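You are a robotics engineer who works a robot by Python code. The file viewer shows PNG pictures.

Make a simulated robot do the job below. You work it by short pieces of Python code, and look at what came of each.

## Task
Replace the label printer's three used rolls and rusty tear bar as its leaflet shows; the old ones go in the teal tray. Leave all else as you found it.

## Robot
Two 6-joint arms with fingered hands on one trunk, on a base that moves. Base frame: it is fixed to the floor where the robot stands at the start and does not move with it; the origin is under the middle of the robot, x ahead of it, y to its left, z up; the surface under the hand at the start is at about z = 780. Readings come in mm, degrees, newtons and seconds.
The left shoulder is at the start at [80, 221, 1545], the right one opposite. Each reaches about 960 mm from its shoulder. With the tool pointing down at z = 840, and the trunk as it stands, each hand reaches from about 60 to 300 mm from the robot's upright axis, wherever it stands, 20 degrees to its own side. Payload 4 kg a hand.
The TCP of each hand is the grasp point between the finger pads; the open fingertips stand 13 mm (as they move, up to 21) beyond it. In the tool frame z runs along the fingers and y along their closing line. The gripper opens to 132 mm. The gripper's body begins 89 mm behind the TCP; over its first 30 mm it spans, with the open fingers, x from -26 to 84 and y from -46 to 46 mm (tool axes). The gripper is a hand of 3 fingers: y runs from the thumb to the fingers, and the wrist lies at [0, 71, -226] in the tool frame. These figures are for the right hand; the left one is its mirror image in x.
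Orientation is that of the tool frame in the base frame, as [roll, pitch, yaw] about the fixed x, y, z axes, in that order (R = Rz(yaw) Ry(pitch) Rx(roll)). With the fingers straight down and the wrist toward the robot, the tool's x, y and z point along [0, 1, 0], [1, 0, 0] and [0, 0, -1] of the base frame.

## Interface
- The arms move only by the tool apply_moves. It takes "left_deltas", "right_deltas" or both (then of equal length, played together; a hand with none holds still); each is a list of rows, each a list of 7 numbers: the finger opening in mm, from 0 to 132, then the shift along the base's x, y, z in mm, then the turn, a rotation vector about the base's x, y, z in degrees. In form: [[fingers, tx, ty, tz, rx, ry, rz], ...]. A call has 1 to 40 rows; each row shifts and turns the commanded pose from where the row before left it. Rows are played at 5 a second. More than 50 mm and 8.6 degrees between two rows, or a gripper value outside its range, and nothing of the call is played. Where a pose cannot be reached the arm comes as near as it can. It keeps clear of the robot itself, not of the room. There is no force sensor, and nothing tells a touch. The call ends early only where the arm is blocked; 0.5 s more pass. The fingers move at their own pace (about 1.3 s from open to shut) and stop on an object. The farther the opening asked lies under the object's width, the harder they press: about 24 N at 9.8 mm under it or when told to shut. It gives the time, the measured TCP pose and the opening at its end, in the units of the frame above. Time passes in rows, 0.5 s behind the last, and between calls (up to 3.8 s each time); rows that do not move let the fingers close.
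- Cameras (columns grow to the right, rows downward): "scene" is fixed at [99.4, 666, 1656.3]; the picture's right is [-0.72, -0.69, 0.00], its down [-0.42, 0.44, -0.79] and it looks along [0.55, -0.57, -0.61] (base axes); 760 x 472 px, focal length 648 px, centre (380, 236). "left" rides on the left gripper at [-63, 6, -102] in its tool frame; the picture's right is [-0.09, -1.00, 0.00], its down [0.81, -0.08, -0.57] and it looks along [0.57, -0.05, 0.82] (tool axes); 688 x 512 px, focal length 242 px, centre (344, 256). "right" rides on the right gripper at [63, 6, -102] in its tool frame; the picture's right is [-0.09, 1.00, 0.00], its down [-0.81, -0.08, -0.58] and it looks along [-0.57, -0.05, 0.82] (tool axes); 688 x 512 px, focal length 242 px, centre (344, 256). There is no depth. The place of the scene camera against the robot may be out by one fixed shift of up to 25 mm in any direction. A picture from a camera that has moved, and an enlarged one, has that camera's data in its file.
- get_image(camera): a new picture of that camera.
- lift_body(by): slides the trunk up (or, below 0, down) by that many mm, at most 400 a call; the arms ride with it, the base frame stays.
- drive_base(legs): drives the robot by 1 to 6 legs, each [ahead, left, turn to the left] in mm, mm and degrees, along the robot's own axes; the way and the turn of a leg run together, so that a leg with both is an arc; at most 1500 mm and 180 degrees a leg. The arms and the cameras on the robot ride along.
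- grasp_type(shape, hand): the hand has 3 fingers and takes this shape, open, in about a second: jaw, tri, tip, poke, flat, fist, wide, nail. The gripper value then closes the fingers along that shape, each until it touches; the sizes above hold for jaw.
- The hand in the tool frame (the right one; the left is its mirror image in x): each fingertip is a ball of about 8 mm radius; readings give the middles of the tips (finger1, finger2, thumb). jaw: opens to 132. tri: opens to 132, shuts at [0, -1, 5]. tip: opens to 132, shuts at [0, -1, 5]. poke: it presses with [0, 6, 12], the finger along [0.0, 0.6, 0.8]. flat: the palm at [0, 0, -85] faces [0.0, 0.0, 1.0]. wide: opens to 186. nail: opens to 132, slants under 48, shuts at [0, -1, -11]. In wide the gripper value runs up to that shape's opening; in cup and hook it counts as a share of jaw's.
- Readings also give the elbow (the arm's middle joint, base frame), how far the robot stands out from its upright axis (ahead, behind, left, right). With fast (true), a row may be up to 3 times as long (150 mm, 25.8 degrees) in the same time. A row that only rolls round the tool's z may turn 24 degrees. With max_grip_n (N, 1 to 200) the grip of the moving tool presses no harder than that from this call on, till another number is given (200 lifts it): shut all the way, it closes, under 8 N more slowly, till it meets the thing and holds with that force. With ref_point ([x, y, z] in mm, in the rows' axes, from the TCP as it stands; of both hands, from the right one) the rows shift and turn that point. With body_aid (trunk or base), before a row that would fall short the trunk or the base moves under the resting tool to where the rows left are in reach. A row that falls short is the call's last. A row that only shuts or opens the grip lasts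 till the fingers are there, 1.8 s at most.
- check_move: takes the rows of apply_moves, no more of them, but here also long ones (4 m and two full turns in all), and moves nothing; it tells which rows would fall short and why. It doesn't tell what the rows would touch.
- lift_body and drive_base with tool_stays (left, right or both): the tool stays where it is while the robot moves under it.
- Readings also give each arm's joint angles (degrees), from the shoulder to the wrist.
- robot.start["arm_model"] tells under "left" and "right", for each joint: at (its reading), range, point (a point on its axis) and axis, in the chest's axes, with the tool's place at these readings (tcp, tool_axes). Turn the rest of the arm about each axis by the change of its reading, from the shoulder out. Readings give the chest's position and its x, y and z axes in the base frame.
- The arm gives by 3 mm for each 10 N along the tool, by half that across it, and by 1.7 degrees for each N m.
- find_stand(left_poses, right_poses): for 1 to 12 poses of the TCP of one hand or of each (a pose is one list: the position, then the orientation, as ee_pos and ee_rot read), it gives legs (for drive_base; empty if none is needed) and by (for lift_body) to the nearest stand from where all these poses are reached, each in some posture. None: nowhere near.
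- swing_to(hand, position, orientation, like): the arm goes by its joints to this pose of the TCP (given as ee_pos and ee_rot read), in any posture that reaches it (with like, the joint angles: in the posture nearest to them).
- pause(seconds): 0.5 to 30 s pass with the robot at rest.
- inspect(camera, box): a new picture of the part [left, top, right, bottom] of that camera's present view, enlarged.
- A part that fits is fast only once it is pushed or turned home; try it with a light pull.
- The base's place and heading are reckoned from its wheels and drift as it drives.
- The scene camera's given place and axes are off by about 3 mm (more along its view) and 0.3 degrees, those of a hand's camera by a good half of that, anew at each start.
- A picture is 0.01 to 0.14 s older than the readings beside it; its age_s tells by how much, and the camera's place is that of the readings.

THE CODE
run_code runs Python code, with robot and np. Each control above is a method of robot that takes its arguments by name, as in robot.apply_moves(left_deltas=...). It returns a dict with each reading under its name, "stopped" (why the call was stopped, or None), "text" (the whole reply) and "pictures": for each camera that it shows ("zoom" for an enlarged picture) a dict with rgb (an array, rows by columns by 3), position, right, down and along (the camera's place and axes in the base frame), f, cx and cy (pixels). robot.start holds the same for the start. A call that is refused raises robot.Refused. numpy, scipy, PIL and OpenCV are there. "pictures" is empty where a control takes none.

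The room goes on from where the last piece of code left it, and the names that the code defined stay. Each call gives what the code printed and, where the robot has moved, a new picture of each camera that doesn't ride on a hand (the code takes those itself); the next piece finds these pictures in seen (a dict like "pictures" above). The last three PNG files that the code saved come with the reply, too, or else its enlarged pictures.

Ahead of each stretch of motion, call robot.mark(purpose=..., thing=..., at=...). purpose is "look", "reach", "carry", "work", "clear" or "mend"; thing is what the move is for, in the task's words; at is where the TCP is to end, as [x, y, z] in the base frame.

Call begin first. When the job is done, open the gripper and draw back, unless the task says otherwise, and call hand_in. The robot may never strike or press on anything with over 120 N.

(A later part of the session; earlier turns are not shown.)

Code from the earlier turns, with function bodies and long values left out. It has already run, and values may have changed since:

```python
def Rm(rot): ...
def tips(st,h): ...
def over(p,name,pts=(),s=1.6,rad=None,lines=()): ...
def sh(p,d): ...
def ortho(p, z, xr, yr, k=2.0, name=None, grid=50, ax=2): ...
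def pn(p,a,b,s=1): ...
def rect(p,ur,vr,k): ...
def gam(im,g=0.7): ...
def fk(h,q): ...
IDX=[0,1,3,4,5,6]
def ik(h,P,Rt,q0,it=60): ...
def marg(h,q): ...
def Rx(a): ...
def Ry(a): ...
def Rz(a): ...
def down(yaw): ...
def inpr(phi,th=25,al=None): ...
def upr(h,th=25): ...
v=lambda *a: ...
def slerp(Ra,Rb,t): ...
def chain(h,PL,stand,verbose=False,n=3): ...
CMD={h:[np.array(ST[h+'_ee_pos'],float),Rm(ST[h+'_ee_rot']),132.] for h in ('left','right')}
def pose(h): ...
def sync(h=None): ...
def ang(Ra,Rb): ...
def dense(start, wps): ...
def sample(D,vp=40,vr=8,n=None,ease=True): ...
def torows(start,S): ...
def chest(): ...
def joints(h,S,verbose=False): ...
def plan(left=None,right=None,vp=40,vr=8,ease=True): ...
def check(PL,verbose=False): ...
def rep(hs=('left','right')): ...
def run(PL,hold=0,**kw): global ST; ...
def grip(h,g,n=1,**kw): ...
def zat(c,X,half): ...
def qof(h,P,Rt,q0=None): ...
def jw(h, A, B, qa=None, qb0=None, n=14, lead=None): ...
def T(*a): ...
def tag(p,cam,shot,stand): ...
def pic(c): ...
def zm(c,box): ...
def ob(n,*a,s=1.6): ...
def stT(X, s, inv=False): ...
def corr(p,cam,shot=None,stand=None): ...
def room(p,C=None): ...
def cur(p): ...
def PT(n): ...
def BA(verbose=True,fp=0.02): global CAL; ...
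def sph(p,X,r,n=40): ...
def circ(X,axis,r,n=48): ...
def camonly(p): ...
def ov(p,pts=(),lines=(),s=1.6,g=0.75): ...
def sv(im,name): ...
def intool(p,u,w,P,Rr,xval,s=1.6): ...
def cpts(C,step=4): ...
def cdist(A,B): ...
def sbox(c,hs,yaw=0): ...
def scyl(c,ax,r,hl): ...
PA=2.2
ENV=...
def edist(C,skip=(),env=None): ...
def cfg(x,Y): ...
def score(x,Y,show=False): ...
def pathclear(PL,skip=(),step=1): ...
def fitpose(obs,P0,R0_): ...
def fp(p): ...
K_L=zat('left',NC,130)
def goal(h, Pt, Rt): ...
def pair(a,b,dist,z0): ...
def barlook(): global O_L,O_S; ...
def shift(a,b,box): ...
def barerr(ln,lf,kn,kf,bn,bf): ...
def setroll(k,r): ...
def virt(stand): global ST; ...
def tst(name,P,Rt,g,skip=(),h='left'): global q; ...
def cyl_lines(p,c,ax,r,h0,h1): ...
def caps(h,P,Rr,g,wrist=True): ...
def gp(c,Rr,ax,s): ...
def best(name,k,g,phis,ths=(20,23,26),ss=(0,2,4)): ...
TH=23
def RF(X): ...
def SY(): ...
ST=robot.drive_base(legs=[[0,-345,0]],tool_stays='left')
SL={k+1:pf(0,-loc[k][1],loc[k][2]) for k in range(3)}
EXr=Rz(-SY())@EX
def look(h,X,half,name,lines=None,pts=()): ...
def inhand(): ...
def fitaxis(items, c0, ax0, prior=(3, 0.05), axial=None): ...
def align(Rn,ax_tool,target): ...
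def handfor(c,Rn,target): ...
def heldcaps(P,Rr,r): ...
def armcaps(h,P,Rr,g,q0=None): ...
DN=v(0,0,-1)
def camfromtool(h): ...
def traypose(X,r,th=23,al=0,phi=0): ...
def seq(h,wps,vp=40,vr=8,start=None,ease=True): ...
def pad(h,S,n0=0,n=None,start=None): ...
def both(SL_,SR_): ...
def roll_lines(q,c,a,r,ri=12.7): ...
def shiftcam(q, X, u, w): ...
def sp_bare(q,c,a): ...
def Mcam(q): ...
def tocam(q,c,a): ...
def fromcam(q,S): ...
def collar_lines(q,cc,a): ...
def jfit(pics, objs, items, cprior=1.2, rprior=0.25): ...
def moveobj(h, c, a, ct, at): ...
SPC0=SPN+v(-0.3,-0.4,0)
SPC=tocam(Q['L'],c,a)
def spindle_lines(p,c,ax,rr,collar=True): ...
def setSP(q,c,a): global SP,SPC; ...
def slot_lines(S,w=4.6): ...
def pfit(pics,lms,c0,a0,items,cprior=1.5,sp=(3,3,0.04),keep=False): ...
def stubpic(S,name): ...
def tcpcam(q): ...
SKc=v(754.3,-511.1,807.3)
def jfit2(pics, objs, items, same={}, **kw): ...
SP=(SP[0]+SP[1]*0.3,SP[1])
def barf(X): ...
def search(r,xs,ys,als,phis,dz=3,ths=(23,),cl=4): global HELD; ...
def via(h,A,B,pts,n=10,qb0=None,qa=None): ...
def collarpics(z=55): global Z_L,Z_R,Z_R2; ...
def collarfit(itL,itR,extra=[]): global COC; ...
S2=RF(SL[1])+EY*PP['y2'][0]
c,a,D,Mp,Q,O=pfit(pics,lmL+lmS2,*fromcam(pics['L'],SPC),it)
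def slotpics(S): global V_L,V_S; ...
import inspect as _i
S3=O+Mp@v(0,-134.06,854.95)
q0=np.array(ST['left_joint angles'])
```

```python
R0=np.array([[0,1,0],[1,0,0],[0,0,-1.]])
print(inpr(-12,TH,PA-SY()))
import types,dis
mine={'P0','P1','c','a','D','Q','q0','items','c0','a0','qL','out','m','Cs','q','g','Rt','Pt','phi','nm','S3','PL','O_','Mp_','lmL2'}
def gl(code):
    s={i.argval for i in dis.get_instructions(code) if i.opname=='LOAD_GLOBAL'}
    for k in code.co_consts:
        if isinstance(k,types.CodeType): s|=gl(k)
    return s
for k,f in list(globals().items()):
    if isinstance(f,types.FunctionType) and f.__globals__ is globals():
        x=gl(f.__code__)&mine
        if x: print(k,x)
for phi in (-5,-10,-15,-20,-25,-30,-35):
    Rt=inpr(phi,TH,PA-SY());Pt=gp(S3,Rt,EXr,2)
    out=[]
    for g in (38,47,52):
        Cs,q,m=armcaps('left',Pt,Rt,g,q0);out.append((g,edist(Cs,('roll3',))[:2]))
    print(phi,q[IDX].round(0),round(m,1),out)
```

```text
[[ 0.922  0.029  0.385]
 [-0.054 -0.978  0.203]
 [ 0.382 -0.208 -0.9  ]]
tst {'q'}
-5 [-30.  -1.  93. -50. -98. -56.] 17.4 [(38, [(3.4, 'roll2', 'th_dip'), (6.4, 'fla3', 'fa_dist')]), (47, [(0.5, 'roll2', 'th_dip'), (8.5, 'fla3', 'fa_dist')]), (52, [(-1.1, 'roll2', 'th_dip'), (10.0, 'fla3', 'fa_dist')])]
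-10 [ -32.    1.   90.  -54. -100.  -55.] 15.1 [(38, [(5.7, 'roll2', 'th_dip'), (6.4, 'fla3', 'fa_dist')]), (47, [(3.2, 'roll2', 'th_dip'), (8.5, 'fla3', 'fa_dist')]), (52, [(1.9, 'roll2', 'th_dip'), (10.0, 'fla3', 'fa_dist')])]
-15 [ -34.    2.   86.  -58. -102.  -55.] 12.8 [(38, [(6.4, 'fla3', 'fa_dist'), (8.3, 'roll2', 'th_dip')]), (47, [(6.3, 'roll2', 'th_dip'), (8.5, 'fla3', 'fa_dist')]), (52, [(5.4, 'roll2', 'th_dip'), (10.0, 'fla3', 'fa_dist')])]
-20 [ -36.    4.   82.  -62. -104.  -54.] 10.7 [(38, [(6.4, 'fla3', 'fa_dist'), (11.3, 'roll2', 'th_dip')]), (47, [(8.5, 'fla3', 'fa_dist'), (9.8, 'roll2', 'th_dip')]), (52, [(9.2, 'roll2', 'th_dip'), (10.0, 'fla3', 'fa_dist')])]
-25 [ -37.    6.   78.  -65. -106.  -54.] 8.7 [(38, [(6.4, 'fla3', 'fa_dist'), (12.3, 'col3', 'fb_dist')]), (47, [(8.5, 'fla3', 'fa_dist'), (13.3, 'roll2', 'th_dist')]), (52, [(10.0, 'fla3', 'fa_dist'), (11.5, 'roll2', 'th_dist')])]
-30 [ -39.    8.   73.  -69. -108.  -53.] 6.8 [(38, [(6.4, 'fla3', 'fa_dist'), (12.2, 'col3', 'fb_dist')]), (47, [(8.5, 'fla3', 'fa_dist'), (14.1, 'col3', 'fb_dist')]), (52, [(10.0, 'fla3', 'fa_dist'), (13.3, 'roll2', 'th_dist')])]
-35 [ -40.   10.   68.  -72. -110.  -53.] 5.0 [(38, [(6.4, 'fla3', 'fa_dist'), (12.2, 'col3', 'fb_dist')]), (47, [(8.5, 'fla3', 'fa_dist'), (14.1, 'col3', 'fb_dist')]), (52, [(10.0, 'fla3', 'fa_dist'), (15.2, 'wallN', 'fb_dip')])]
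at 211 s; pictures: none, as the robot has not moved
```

```python
Pc,Rc0=CMD['left'][0].copy(),CMD['left'][1].copy()
def uout(Rr):
    u=-Rr[:,2];u=u-EXr*(u@EXr);return u/np.linalg.norm(u)
u2=uout(Rc0)
R3=inpr(-16,TH,PA-SY());P3=gp(S3,R3,EXr,1.5);u3=uout(R3)
off=Pc-(S2-Rc0@SP[0]);print('cmd minus ideal at slot 2',off,'SP',SP,'gp',Pc-gp(S2,Rc0,EXr,0))
P3c=P3+off*v(0.5,0.5,0.5)
wps=[(Pc+u2*48,Rc0,49,18),(P3c+u3*54,R3,49,20),(P3c,R3,49)]
S_=seq('left',wps,vp=22,start=[Pc,Rc0,49])
PL={'left':S_};check(PL)
for s in S_:
    Cs,q,m=armcaps('left',s[0],s[1],s[2],q0);print(s[0],edist(Cs)[:2])
```

```text
cmd minus ideal at slot 2 [ 0.339 -1.727  0.391] SP (array([-2.314,  0.084,  2.88 ]), array([ 0.928, -0.019,  0.372])) gp [ 2.717 -1.686  0.689]
left 10 rows; min margin 8.0 end [ -34.506    2.598   85.486  -58.534 -102.717  -54.55 ]
every row is in reach
left fingertips at the last pose, as now bent (base frame): [[703.0, -245.0, 841.0], [725.0, -246.0, 850.0], [712.0, -193.0, 863.0]]
[ 710.625 -150.417  878.091] [(1.2, 'roll2', 'th_dist'), (3.7, 'roll3', 'fb_dip')]
[ 710.738 -154.301  897.189] [(11.3, 'roll2', 'fb_dist'), (14.6, 'col3', 'fb_dip')]
[ 710.928 -164.746  912.687] [(21.2, 'roll3', 'fb_dist'), (21.6, 'roll2', 'th_dist')]
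[ 711.189 -183.978  913.789] [(15.5, 'roll3', 'fb_dist'), (19.6, 'col3', 'fb_dist')]
[ 711.444 -203.419  912.449] [(15.6, 'roll3', 'fb_dist'), (19.6, 'col3', 'fb_dist')]
[ 711.696 -222.78   910.529] [(23.2, 'roll3', 'fb_dist'), (25.1, 'col3', 'fb_dist')]
[ 711.756 -232.244  895.795] [(20.7, 'wallF', 'fa_dist'), (20.9, 'roll3', 'fb_dist')]
[ 711.604 -227.233  876.976] [(9.2, 'roll3', 'th_dist'), (14.8, 'fla3', 'fa_dist')]
[ 711.494 -223.474  863.863] [(4.2, 'roll3', 'th_dist'), (10.6, 'fla3', 'fa_dist')]
[ 711.446 -221.863  858.242] [(3.6, 'roll3', 'th_dist'), (7.5, 'roll2', 'th_dip')]
at 211 s; pictures: scene
```

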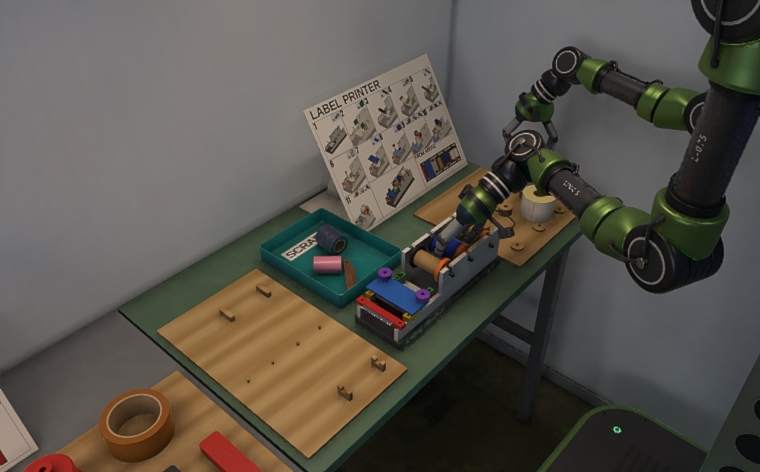

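```python
robot.mark(purpose='clear',thing='new ribbon roll in the middle slot',at=Pc.tolist())
grip('left',49)
HELD=[None]
robot.mark(purpose='reach',thing='used label roll on its spindle, rear slot',at=P3c.tolist())
wps=[(Pc+u2*44,Rc0,49,16),(P3c+u3*50,R3,49,18),(P3c,R3,49)]
PL={'left':seq('left',wps,vp=20)}
pathclear(PL)
run(PL)
V_L=zat('left',S3+v(-15,0,15),170);qL=camonly(V_L)
sv(ov(qL,[],[circ(S3-EXr*57.3,EXr,3),circ(S3-EXr*29,EXr,24),circ(S3+EXr*27.8,EXr,23.9)],g=0.55),'a.png')
V_S=zat('scene',S2+v(0,-15,10),42);sv(ov(V_S,g=0.55),'b.png')
print('tcp by cam',tcpcam(qL),'ideal',P3)
```

```text
left [ 709.7 -147.4  867.2] [-167.2  -21.5   -4.2] w 49.1 | meas-cmd [-0.868  1.075 -1.342] [-0.084 -0.106  0.077] | q [-22.7  -4.9  97.1 -55.9 -93.5 -63.8] tips [[-11.9, 31.6, 5.5], [11.7, 31.6, 4.9], [0.4, -32.7, 4.1]]
t 212.6 stopped None chest [226.1, -347.0, 1459.9]
{'left': (1.1, 'roll2', 'th_dist', 0), 'arms': (np.float64(138.4), 'wrist', 'elbow', 6)}
left [ 710.  -220.7  857.5] [-162.9  -22.    -4.8] w 48.6 | meas-cmd [-1.446  1.163 -0.742] [-0.182  0.077  0.121] | q [ -34.7    1.8   86.5  -58.5 -103.   -54.5] tips [[-11.9, 31.6, 5.5], [11.7, 31.6, 4.9], [0.4, -34.0, 3.8]]
t 215.2 stopped None chest [226.2, -347.4, 1459.9]
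tcp by cam [ 709.218 -220.994  858.212] ideal [ 711.277 -221.     858.047]
at 215 s; pictures: scene, a.png, b.png
```

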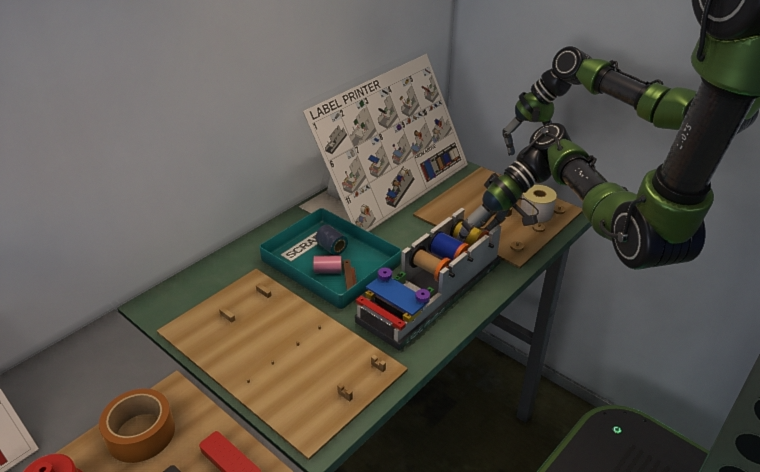

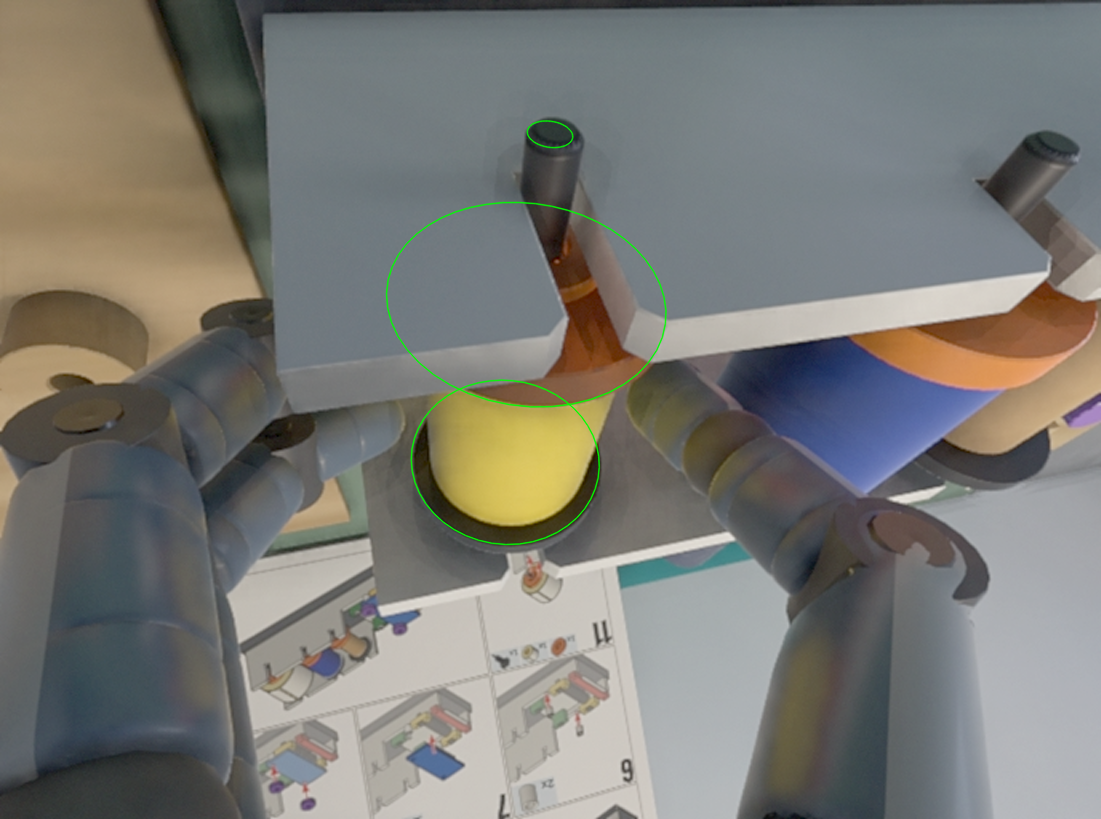

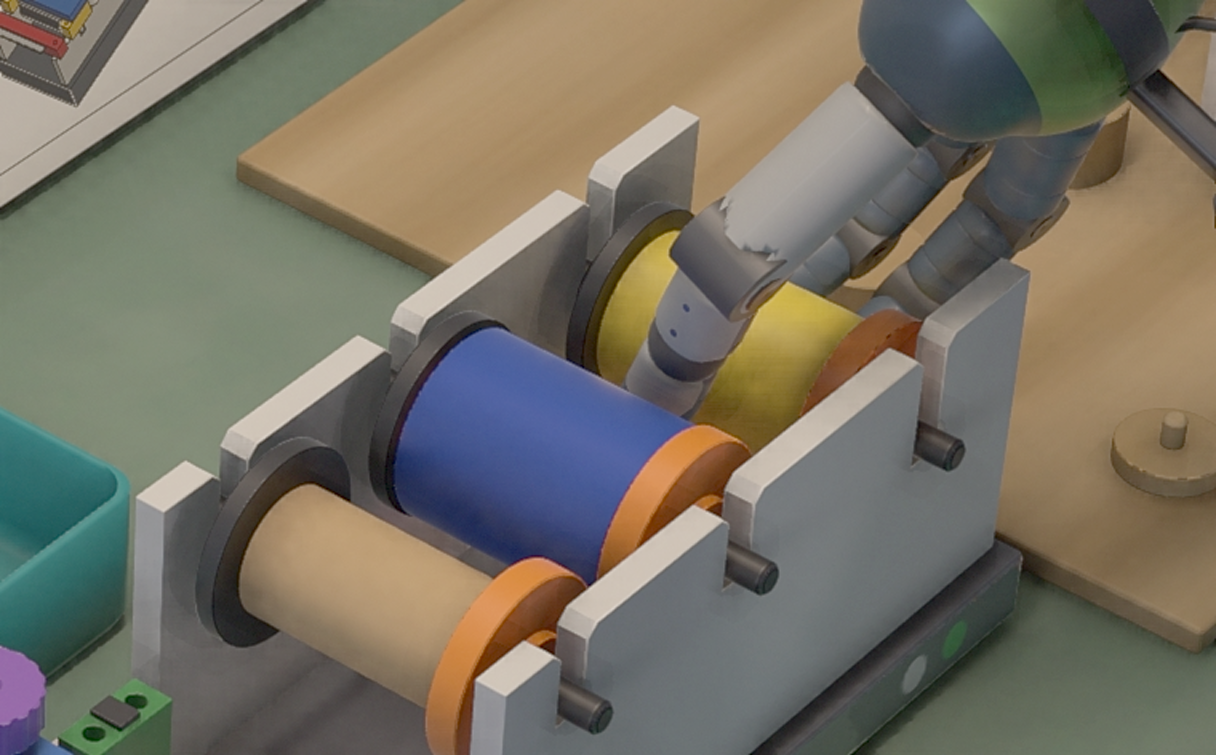

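```python
robot.mark(purpose='reach',thing='used label roll on its spindle, rear slot',at=CMD['left'][0].tolist())
grip('left',26)
V_L=zat('left',S3+v(-15,0,15),130);qL=camonly(V_L)
sv(ov(qL,[],[circ(S3-EXr*57.3,EXr,3),circ(S3-EXr*29,EXr,24),circ(S3+EXr*27.8,EXr,23.9)],g=0.55),'a.png')
print('tcp by cam',tcpcam(qL),'ideal',P3)
```

```text
left [ 709.1 -220.1  857.3] [-162.9  -22.    -4.8] w 36.1 | meas-cmd [-2.346  1.763 -0.942] [-0.182  0.077  0.121] | q [ -34.6    1.8   86.5  -58.5 -102.9  -54.5] tips [[-12.4, 22.7, 3.9], [12.0, 23.7, 4.2], [0.0, -23.1, 2.3]]
t 216.5 stopped None chest [226.4, -346.6, 1459.9]
tcp by cam [ 709.82  -219.693  857.513] ideal [ 711.277 -221.     858.047]
at 217 s; pictures: scene, a.png
```

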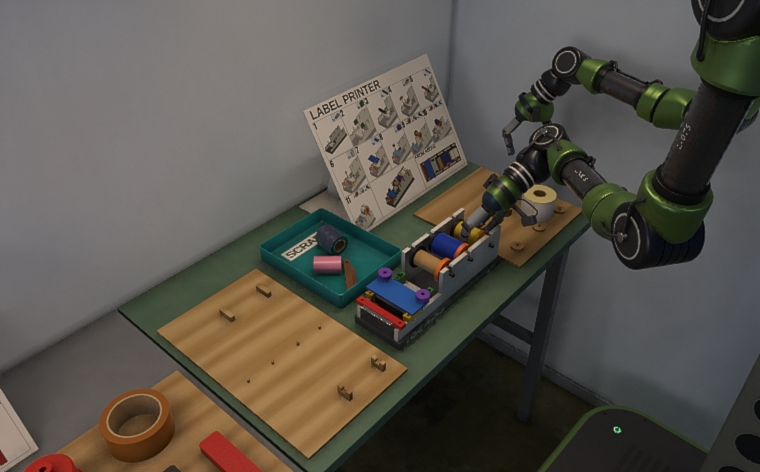

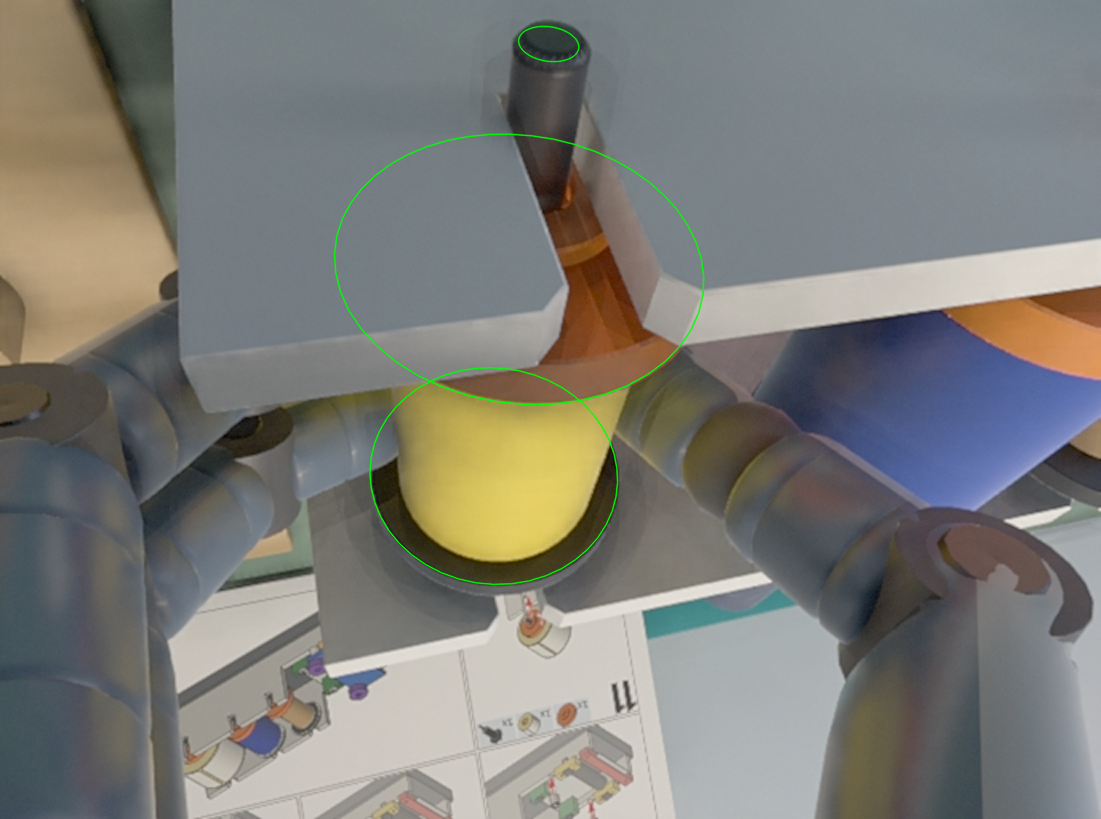

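```python
setSP(qL,S3+v(-0.1,0.2,0),EXr);HELD=[(19,True)];setroll(3,None)
Pc,Rc0=CMD['left'][0].copy(),CMD['left'][1].copy()
Ph,Rh=handfor(SKc+v(0,0,57.3+9),upr(-45,23),DN)
print(Ph,Rh,SKc,SPC0,CMD['right'])
A_=(Pc+v(-0.5,0.5,62),Rc0,26);B_=(Ph+v(0,0,22),Rh,26)
W=jw('left',A_,B_,n=10)
for w in W: 
    Cs,q,m=armcaps('left',w[0],w[1],26);print(w[0],q[IDX].round(0),round(m),edist(Cs)[:2])
```

```text
SP (array([0.171, 0.952, 2.664]), array([0.921, 0.002, 0.389]))
[ 751.94  -510.083  874.796] [[-0.276  0.707  0.651]
 [ 0.274  0.707 -0.652]
 [-0.921 -0.002 -0.389]] [ 754.3 -511.1  807.3] [ 754.3 -511.3  847.6] [array([ 811.329, -592.909,  855.   ]), array([[ 0.572, -0.82 ,  0.   ],
       [-0.82 , -0.572,  0.   ],
       [-0.   , -0.   , -1.   ]]), np.float64(62.0)]
[ 713.993 -265.77   882.516] [ -34.    2.   94.  -47. -103.  -56.] 12 [(4.2, 'wallF', 'held'), (4.6, 'wallN', 'stub')]
[ 711.335 -313.63   854.98 ] [-33.   3.  92. -33. -98. -49.] 17 [(10.3, 'wallN', 'th_pip'), (21.3, 'sock1', 'held')]
[ 705.987 -361.65   839.122] [-33.   3.  89. -20. -93. -41.] 22 [(12.8, 'sock1', 'held'), (24.1, 'rboard', 'held')]
[ 701.026 -406.533  834.659] [-32.   3.  87.  -6. -88. -33.] 27 [(-5.3, 'white', 'fb_dist'), (5.0, 'sock2', 'held')]
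[ 699.021 -445.388  839.736] [-31.   4.  85.   8. -83. -26.] 32 [(-22.3, 'white', 'held'), (9.9, 'sock2', 'stub')]
[ 701.594 -476.082  851.345] [-31.   4.  82.  22. -78. -18.] 37 [(-24.5, 'white', 'th_dist'), (24.2, 'sock3', 'held')]
[ 709.208 -497.478  865.93 ] [-30.   4.  80.  35. -73. -11.] 42 [(-13.0, 'white', 'held'), (22.1, 'sock3', 'stub')]
[ 721.208 -509.524  880.034] [-29.   5.  78.  49. -68.  -3.] 47 [(-0.3, 'white', 'held'), (22.9, 'sock3', 'stub')]
[ 736.094 -513.16   890.886] [-29.   5.  75.  63. -63.   5.] 52 [(13.8, 'white', 'held'), (27.2, 'sock3', 'stub')]
[ 751.94  -510.083  896.796] [-28.   5.  73.  77. -58.  12.] 57 [(23.9, 'white', 'held'), (30.3, 'sock3', 'stub')]
at 217 s; pictures: none, as the robot has not moved
```

```python
W=via('left',A_,B_,[(722,-330,934),(745,-455,922)],n=10)
wps=[(A_[0],Rc0,26,14)]+W[:-1]+[(B_[0],Rh,26,12),(Ph,Rh,26)]
S_=seq('left',wps,vp=36,vr=8)
# keep the first rows slow, while the stubs are still in the slots
PL={'left':S_};check(PL)
q=np.array(ST['left_joint angles'])
for s in S_:
    Cs,q,m=armcaps('left',s[0],s[1],s[2],q);print(s[0],q[IDX].round(0),edist(Cs)[:2])
pathclear(PL)
```

```text
left 25 rows; min margin 7.7 end [-27.989   6.791  67.263  79.529 -56.803   7.266]
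every row is in reach
left fingertips at the last pose, as now bent (base frame): [[774.0, -499.0, 883.0], [768.0, -492.0, 861.0], [737.0, -527.0, 873.0]]
[ 711.302 -221.719  876.2  ] [ -35.    2.   89.  -59. -104.  -57.] [(-7.4, 'wallN', 'stub'), (-6.6, 'wallF', 'stub')]
[ 711.039 -221.773  912.105] [ -35.    2.   95.  -61. -107.  -63.] [(9.2, 'wallN', 'held'), (9.4, 'wallF', 'held')]
[ 712.215 -237.692  922.754] [ -33.    2.  100.  -54. -107.  -64.] [(17.6, 'wallF', 'held'), (18.4, 'wallN', 'held')]
[ 713.588 -254.779  925.329] [ -32.    1.  103.  -47. -106.  -63.] [(19.9, 'wallF', 'held'), (21.7, 'wallN', 'held')]
[ 715.048 -271.146  927.633] [ -30.    2.  105.  -39. -106.  -61.] [(23.4, 'wallF', 'held'), (26.7, 'wallN', 'held')]
[ 716.636 -287.153  929.706] [ -28.    2.  106.  -31. -106.  -58.] [(31.2, 'wallF', 'held'), (36.1, 'wallN', 'held')]
[ 718.376 -302.68   931.492] [ -26.    2.  106.  -24. -106.  -55.] [(42.2, 'wallF', 'held'), (48.1, 'wallN', 'th_dip')]
[ 720.348 -317.816  932.92 ] [ -24.    2.  106.  -16. -105.  -51.] [(49.7, 'wallN', 'th_dip'), (53.0, 'wallF', 'th_dip')]
[ 722.506 -332.605  934.054] [ -22.    2.  105.   -9. -104.  -47.] [(53.0, 'wallN', 'th_pip'), (59.2, 'wallF', 'th_dip')]
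[ 724.868 -347.031  934.751] [ -21.    3.  104.   -2. -103.  -43.] [(54.4, 'wallN', 'th_pip'), (69.2, 'wallF', 'th_dip')]
[ 727.4   -361.128  935.077] [ -20.    3.  103.    5. -102.  -38.] [(60.3, 'wallN', 'th_pip'), (77.9, 'wallF', 'th_pip')]
[ 729.972 -374.918  934.973] [ -19.    3.  101.   12. -100.  -33.] [(69.6, 'wallN', 'th_pip'), (87.4, 'wallF', 'th_pip')]
[ 732.594 -388.277  934.291] [-19.   3.  99.  18. -97. -28.] [(77.4, 'white', 'th_dist'), (80.6, 'wallN', 'th_prox')]
[ 735.178 -401.476  933.353] [-19.   3.  97.  24. -95. -23.] [(68.5, 'white', 'th_dist'), (80.9, 'wallN', 'ball')]
[ 737.621 -414.059  931.475] [-19.   3.  95.  30. -92. -18.] [(61.1, 'white', 'th_dip'), (78.7, 'wallN', 'ball')]
[ 740.055 -426.623  929.565] [-19.   3.  92.  35. -88. -14.] [(54.3, 'white', 'th_dip'), (78.8, 'wallN', 'ball')]
[ 742.135 -438.497  926.479] [-20.   3.  90.  41. -85.  -9.] [(48.7, 'white', 'held'), (75.7, 'sock2', 'stub')]
[ 744.164 -450.268  923.226] [-20.   3.  87.  46. -81.  -5.] [(42.8, 'white', 'held'), (69.4, 'sock2', 'stub')]
[ 745.929 -461.653  919.296] [-21.   4.  85.  51. -77.  -1.] [(37.7, 'white', 'held'), (64.3, 'sock2', 'stub')]
[ 747.428 -472.648  914.693] [-23.   4.  82.  57. -73.   3.] [(33.4, 'white', 'held'), (61.5, 'sock2', 'stub')]
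[ 748.905 -483.605  910.041] [-24.   4.  80.  62. -68.   6.] [(29.5, 'white', 'stub'), (50.7, 'sock3', 'stub')]
[ 750.117 -494.108  904.816] [-25.   5.  77.  68. -64.   9.] [(26.3, 'white', 'stub'), (40.0, 'sock3', 'stub')]
[ 751.312 -504.583  899.557] [-27.   5.  74.  74. -60.  11.] [(24.3, 'white', 'held'), (33.3, 'sock3', 'stub')]
[ 751.94  -510.083  885.571] [-28.   6.  70.  78. -57.  10.] [(15.7, 'white', 'held'), (19.1, 'sock3', 'stub')]
[ 751.94  -510.083  874.796] [-28.   7.  67.  80. -57.   7.] [(8.3, 'sock3', 'stub'), (12.0, 'white', 'held')]
{'left': (-7.4, 'wallN', 'stub', 0), 'arms': (np.float64(54.5), 'held', 'ball', 22)}
at 217 s; pictures: scene
```

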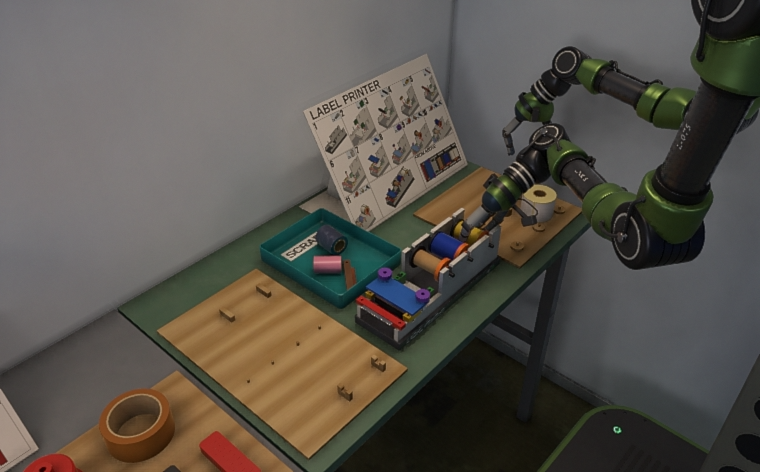

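```python
lift=[[Pc+v(-0.4,0.5,0)*min(1,z/19)+v(0,0,z),Rc0,26] for z in (7,19,35,53)]
S2_=lift+S_[2:-2]+[[Ph+v(0,0,14),Rh,26],[Ph+v(0,0,5),Rh,26],[Ph,Rh,26]]
robot.mark(purpose='carry',thing='spindle with the used label roll, to the stand',at=Ph.tolist())
run({'left':S2_})
def sockpics():
    global K_L,K_R,K_R2
    K_L=zat('left',SKc+v(0,0,70),150);qL=camonly(K_L);c_,a_=fromcam(qL,SPC);print('by readings: low tip',c_+a_*57.3-SKc,a_)
    sv(ov(qL,[],[circ(c_-a_*57.3,a_,3),circ(c_+a_*27.8,a_,23.9),circ(SKc,DN,5)],g=0.6),'a.png')
    K_R=zat('right',SKc+v(0,0,60),150);qR=camonly(K_R);sv(ov(qR,[],[circ(c_-a_*57.3,a_,3),circ(c_+a_*57.3,a_,3),circ(SKc,DN,5)],g=0.6),'b.png')
    K_R2=zat('right',SKc+v(0,0,8),43);qR=camonly(K_R2);sv(ov(qR,[],[circ(c_+a_*57.3,a_,3)],g=0.6),'c.png')
sockpics()
```

```text
left [ 752.9 -509.6  873. ] [179.3  67.3 134.3] w 34.5 | meas-cmd [ 0.96   0.483 -1.796] [ 0.126 -0.393 -0.054] | q [-27.9   6.2  67.8  79.4 -56.8   6.7] tips [[-12.6, 22.7, 4.8], [12.0, 23.7, 4.2], [0.0, -23.1, 2.3]]
t 222.5 stopped None chest [226.5, -347.4, 1459.9]
by readings: low tip [1.184 1.348 7.15 ] [ 0.005  0.002 -1.   ]
at 223 s; pictures: scene, a.png, b.png, c.png
```

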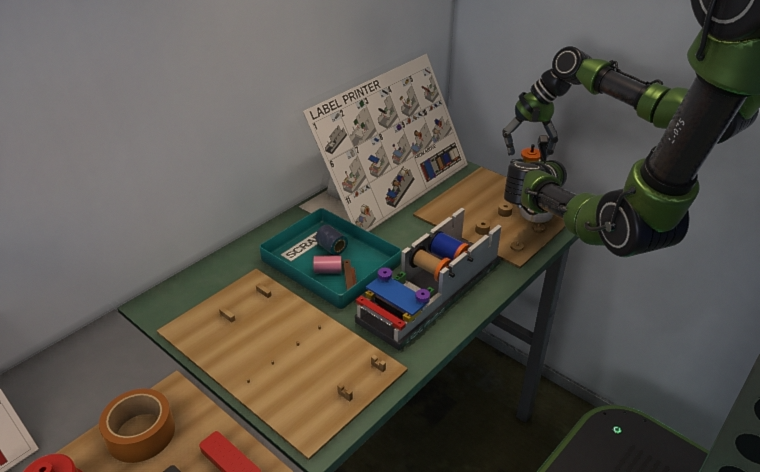

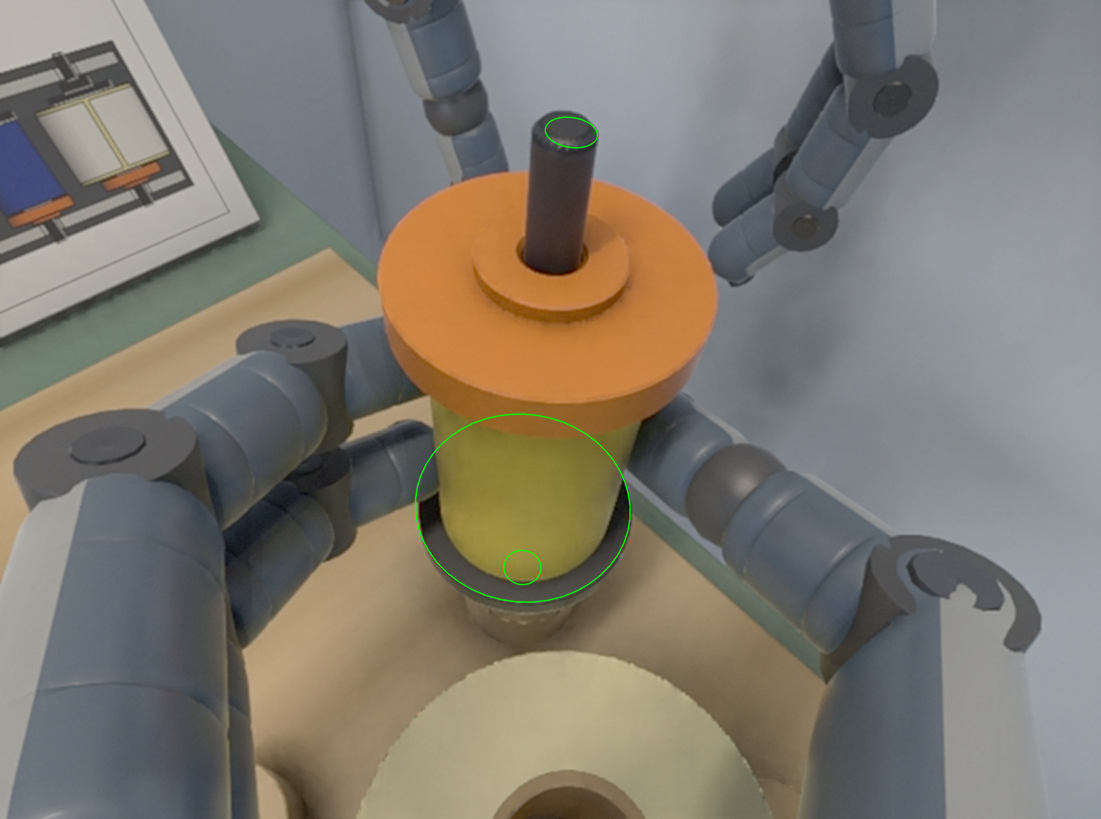

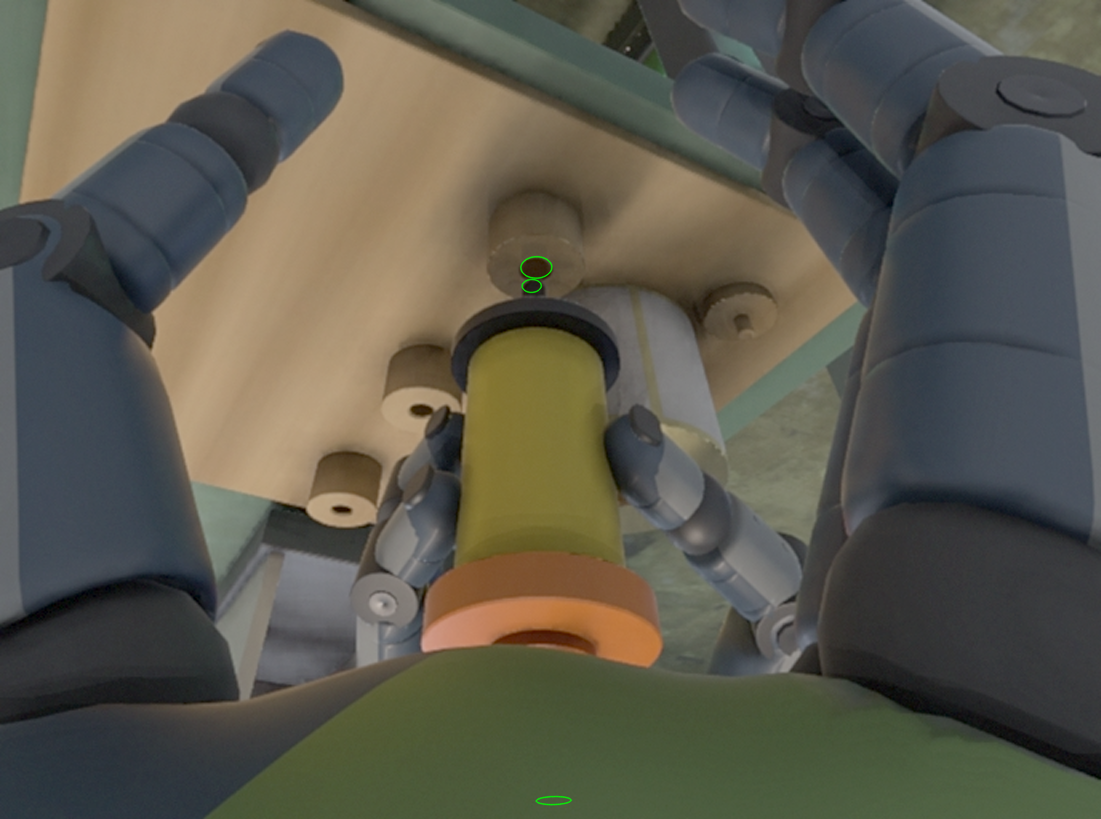

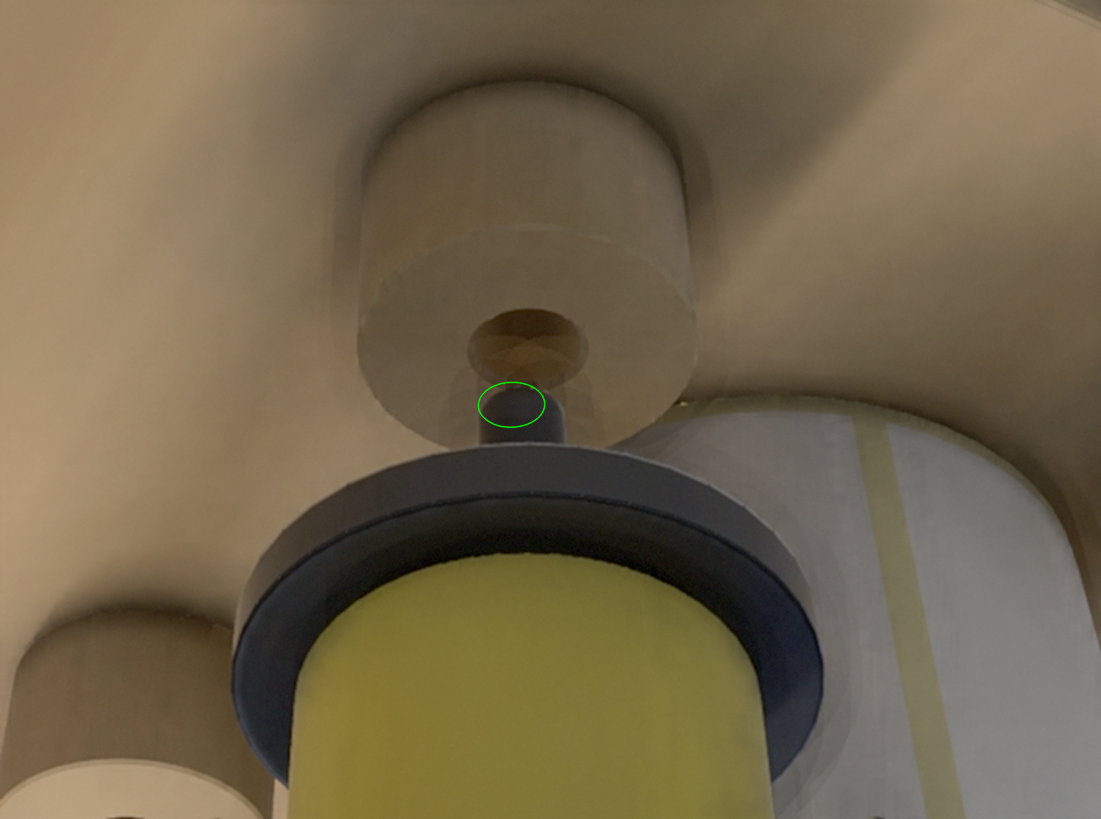

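```python
pics={'L':camonly(K_L),'R':camonly(K_R),'R2':camonly(K_R2)}
c_,a_=fromcam(pics['L'],SPC)
it=[('L',0,564,128,'pt',-57.3,0),('L',0,377,283,'circ',-36.5,24),('L',0,718,293,'circ',-36.5,24),('L',0,548,403,'circ',-36.5,24),('L',0,550,436,'circ',-29,24),
('L',0,524,602,'circ',27.8,23.9),('L',0,417,510,'circ',27.8,23.9),('L',0,632,515,'circ',27.8,23.9),
('R',0,540,552,'circ',-29,24),('R',0,540,596,'circ',-36.5,24),('R',0,421,640,'circ',-36.5,24),('R',0,663,640,'circ',-36.5,24),
('R2',0,535,491,'circ',27.8,23.9),('R2',0,232,680,'circ',27.8,23.9),('R2',0,824,680,'circ',27.8,23.9),('R2',0,535,442,'circ',32.8,23.9),('R2',0,480,430,'side',54,4),('R2',0,564,430,'side',54,4),('R2',0,521,386,'circ',57.3,3.2),
('R2',1,528,350,'pt',0,0),('R2',1,358,345,'circ',0,15),('R2',1,697,345,'circ',0,15),('R2',1,528,226,'circ',0,15),('R2',1,527,80,'circ',19.5,15),('L',1,520,644,'circ',19.5,15)]
O_,Q=jfit2(pics,[(c_,a_,3,3,0.05),(SKc,DN,0.3,0.3,0.001)],it,same={'R2':'R'},cprior=1.5)
(c_,a_),(k_,_)=O_;print('tip-socket',c_+a_*57.3-k_,'axis',a_,'centre',c_-k_,k_)
```

```text
res [ 0. -1.  0.  1.  1. -2. -1.  1. -0. -1.  1.  0. -0.  0. -1. -1. -1. -1. -0. -0. -0. -2.  2.  2.  1.  1.  0.] cam shifts [ 0.1  0.3 -0.   0.2 -0.4 -0.1]
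tip-socket [0.085 1.516 6.605] axis [-0.021  0.007 -1.   ] centre [ 1.272  1.142 63.892] [ 754.281 -511.096  807.311]
at 223 s; pictures: none, as the robot has not moved
```

```python
setSP(Q['L'],c_,a_)
Pt,Rt=moveobj('left',c_,a_,k_+v(0,0,57.3+1.5),DN)
robot.mark(purpose='carry',thing='spindle with the used label roll, into the socket',at=(Pt+v(0,0,-19)).tolist())
print(Pt-CMD['left'][0])
run({'left':seq('left',[(Pt,Rt,26)],vp=4)})
sockpics()
```

```text
SP (array([0.596, 0.516, 3.191]), array([ 0.93 , -0.015,  0.368]))
[-1.309 -1.131 -5.149]
left [ 750.3 -510.2  868.3] [177.9  68.3 133. ] w 34.5 | meas-cmd [-0.331  1.014 -1.346] [ 0.142 -0.279 -0.053] | q [-28.2   6.3  66.4  81.  -56.1   3.9] tips [[-12.6, 22.7, 4.8], [12.0, 23.7, 4.2], [0.0, -23.1, 2.3]]
t 223.3 stopped None chest [226.4, -347.5, 1459.9]
by readings: low tip [-2.116 -0.43   1.268] [-0.007  0.    -1.   ]
at 223 s; pictures: scene, a.png, b.png, c.png
```

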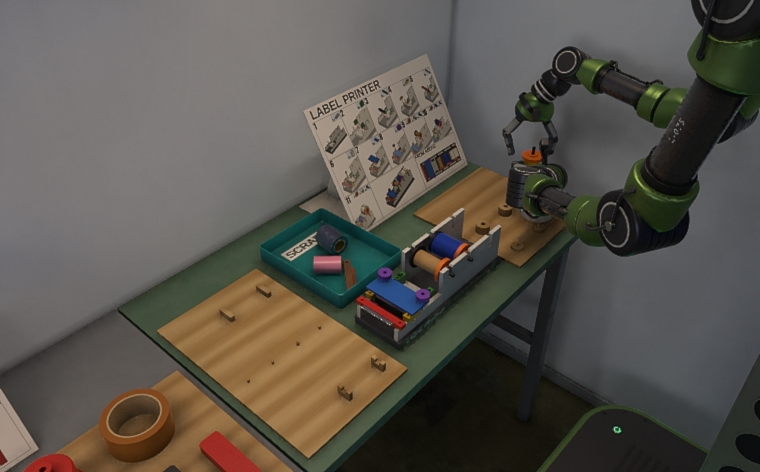

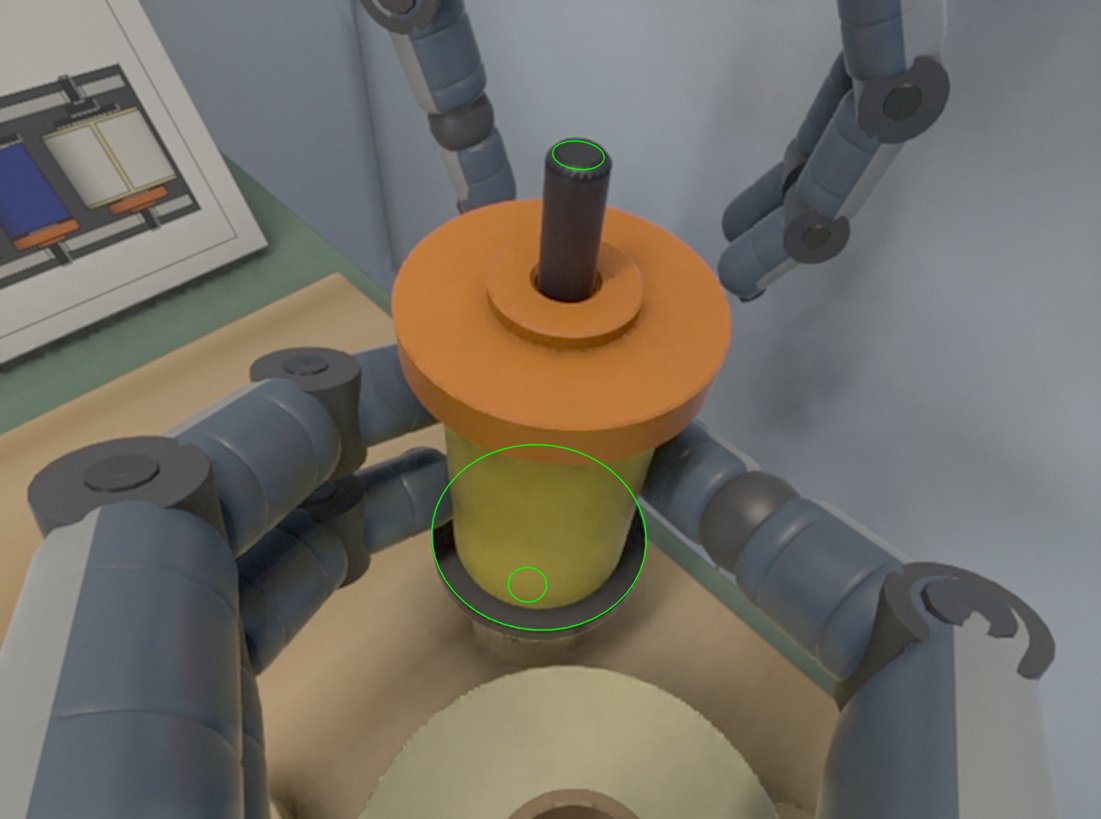

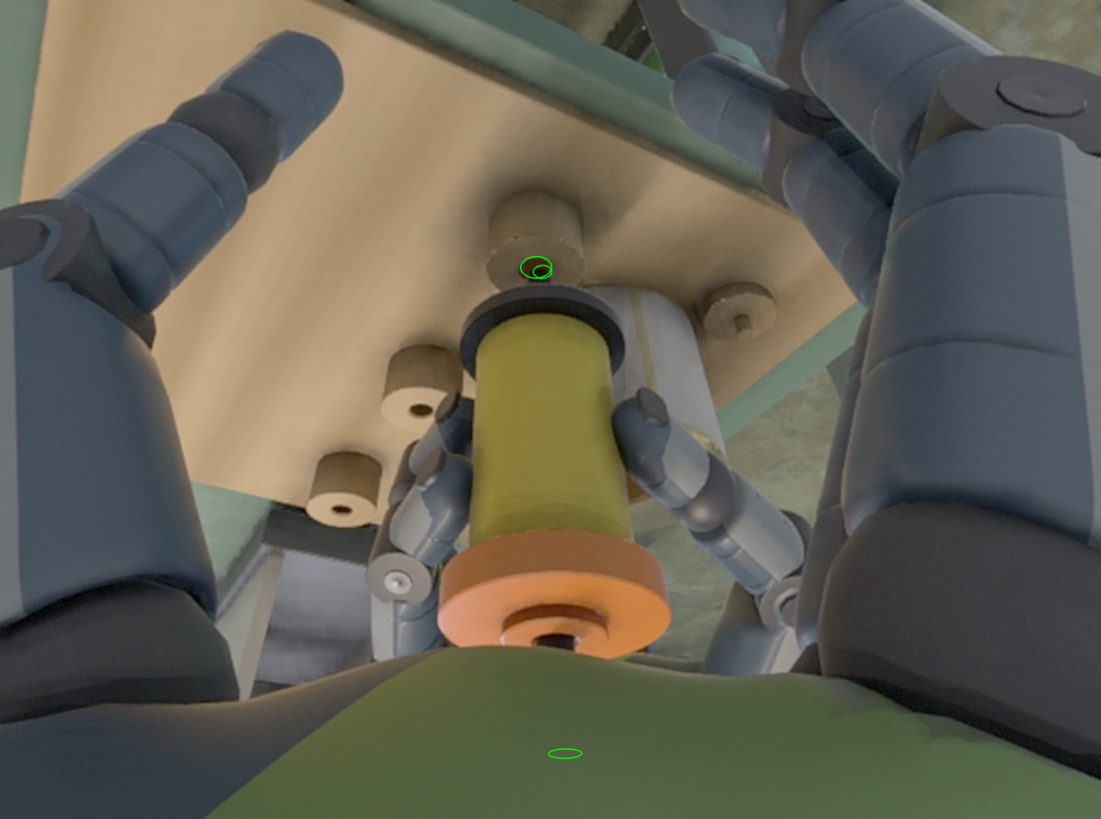

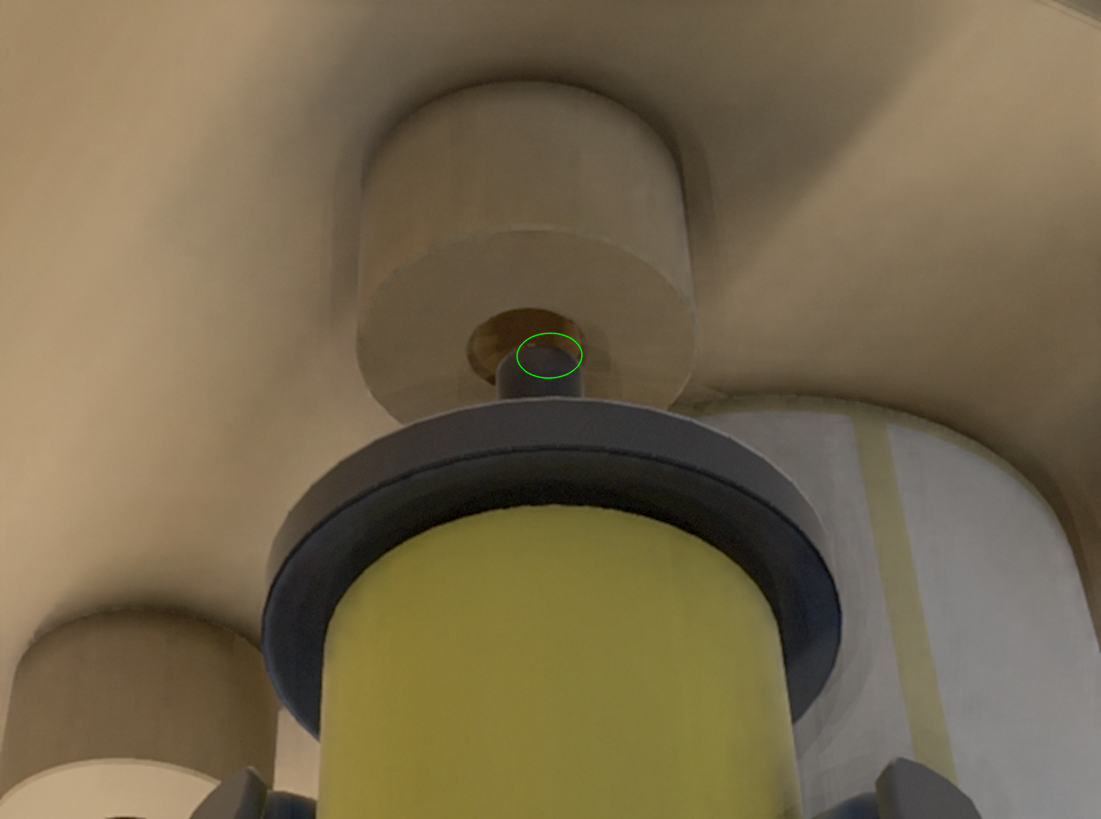

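```python
pics={'L':camonly(K_L),'R':camonly(K_R),'R2':camonly(K_R2)}
c_,a_=fromcam(pics['L'],SPC)
it=[('L',0,578,155,'pt',-57.3,0),('L',0,391,311,'circ',-36.5,24),('L',0,732,320,'circ',-36.5,24),('L',0,562,430,'circ',-36.5,24),('L',0,564,463,'circ',-29,24),
('L',0,540,630,'circ',27.8,23.9),('L',0,432,538,'circ',27.8,23.9),('L',0,647,542,'circ',27.8,23.9),
('R',0,550,529,'circ',-29,24),('R',0,552,571,'circ',-36.5,24),('R',0,438,615,'circ',-36.5,24),('R',0,672,615,'circ',-36.5,24),
('R2',0,555,445,'circ',27.8,23.9),('R2',0,262,625,'circ',27.8,23.9),('R2',0,843,625,'circ',27.8,23.9),('R2',0,555,396,'circ',32.8,23.9),('R2',0,496,385,'side',54,4),('R2',0,583,385,'side',54,4),('R2',0,539,344,'circ',57.3,3.2),
('R2',1,528,350,'pt',0,0),('R2',1,358,345,'circ',0,15),('R2',1,697,345,'circ',0,15),('R2',1,528,226,'circ',0,15),('R2',1,527,80,'circ',19.5,15)]
O_,Q=jfit2(pics,[(c_,a_,0.2,0.2,0.003),(SKc,DN,0.3,0.3,0.001)],it,same={'R2':'R'},cprior=1.5)
(c_,a_),(k_,_)=O_;print('tip-socket',c_+a_*57.3-k_,'axis',a_,'centre',c_-k_,k_)
```

```text
res [ 1. -1.  1.  1.  1. -3.  0. -0.  1. -1.  1. -0. -1. -0. -0. -1. -1.  1. -1. -1. -2. -1.  1.  4.  2.  2.] cam shifts [ 0.1  0.1 -0.  -0.4 -0.7 -0.9]
tip-socket [-1.937 -0.106  1.389] axis [-0.007 -0.    -1.   ] centre [-1.542 -0.086 58.687] [ 754.165 -511.344  807.226]
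at 223 s; pictures: none, as the robot has not moved
```

```python
Pc,Rc0=CMD['left'][0].copy(),CMD['left'][1].copy()
run({'left':[[Pc+v(1.5,0.1,-0.3),Rc0,26],[Pc+v(1.6,0.1,-2.5),Rc0,26],[Pc+v(1.6,0.1,-5),Rc0,26]]})
K_R2=zat('right',SKc+v(0,0,8),43);sv(ov(camonly(K_R2),g=0.6),'c.png')
qL=camonly(pic('left'));c_,a_=fromcam(qL,SPC);print('by readings: low tip',c_+a_*57.3-SKc,a_)
```

```text
left [ 751.5 -508.7  863.5] [178.2  68.3 133.2] w 34.5 | meas-cmd [-0.731  2.414 -1.146] [ 0.066 -0.198 -0.132] | q [-28.    6.7  65.1  81.6 -56.2   2.8] tips [[-12.6, 22.7, 4.8], [12.0, 23.7, 4.2], [0.0, -23.1, 2.3]]
t 224.3 stopped None chest [226.5, -347.5, 1459.9]
by readings: low tip [-2.055  0.991 -2.963] [-0.005  0.001 -1.   ]
at 224 s; pictures: scene, c.png
```

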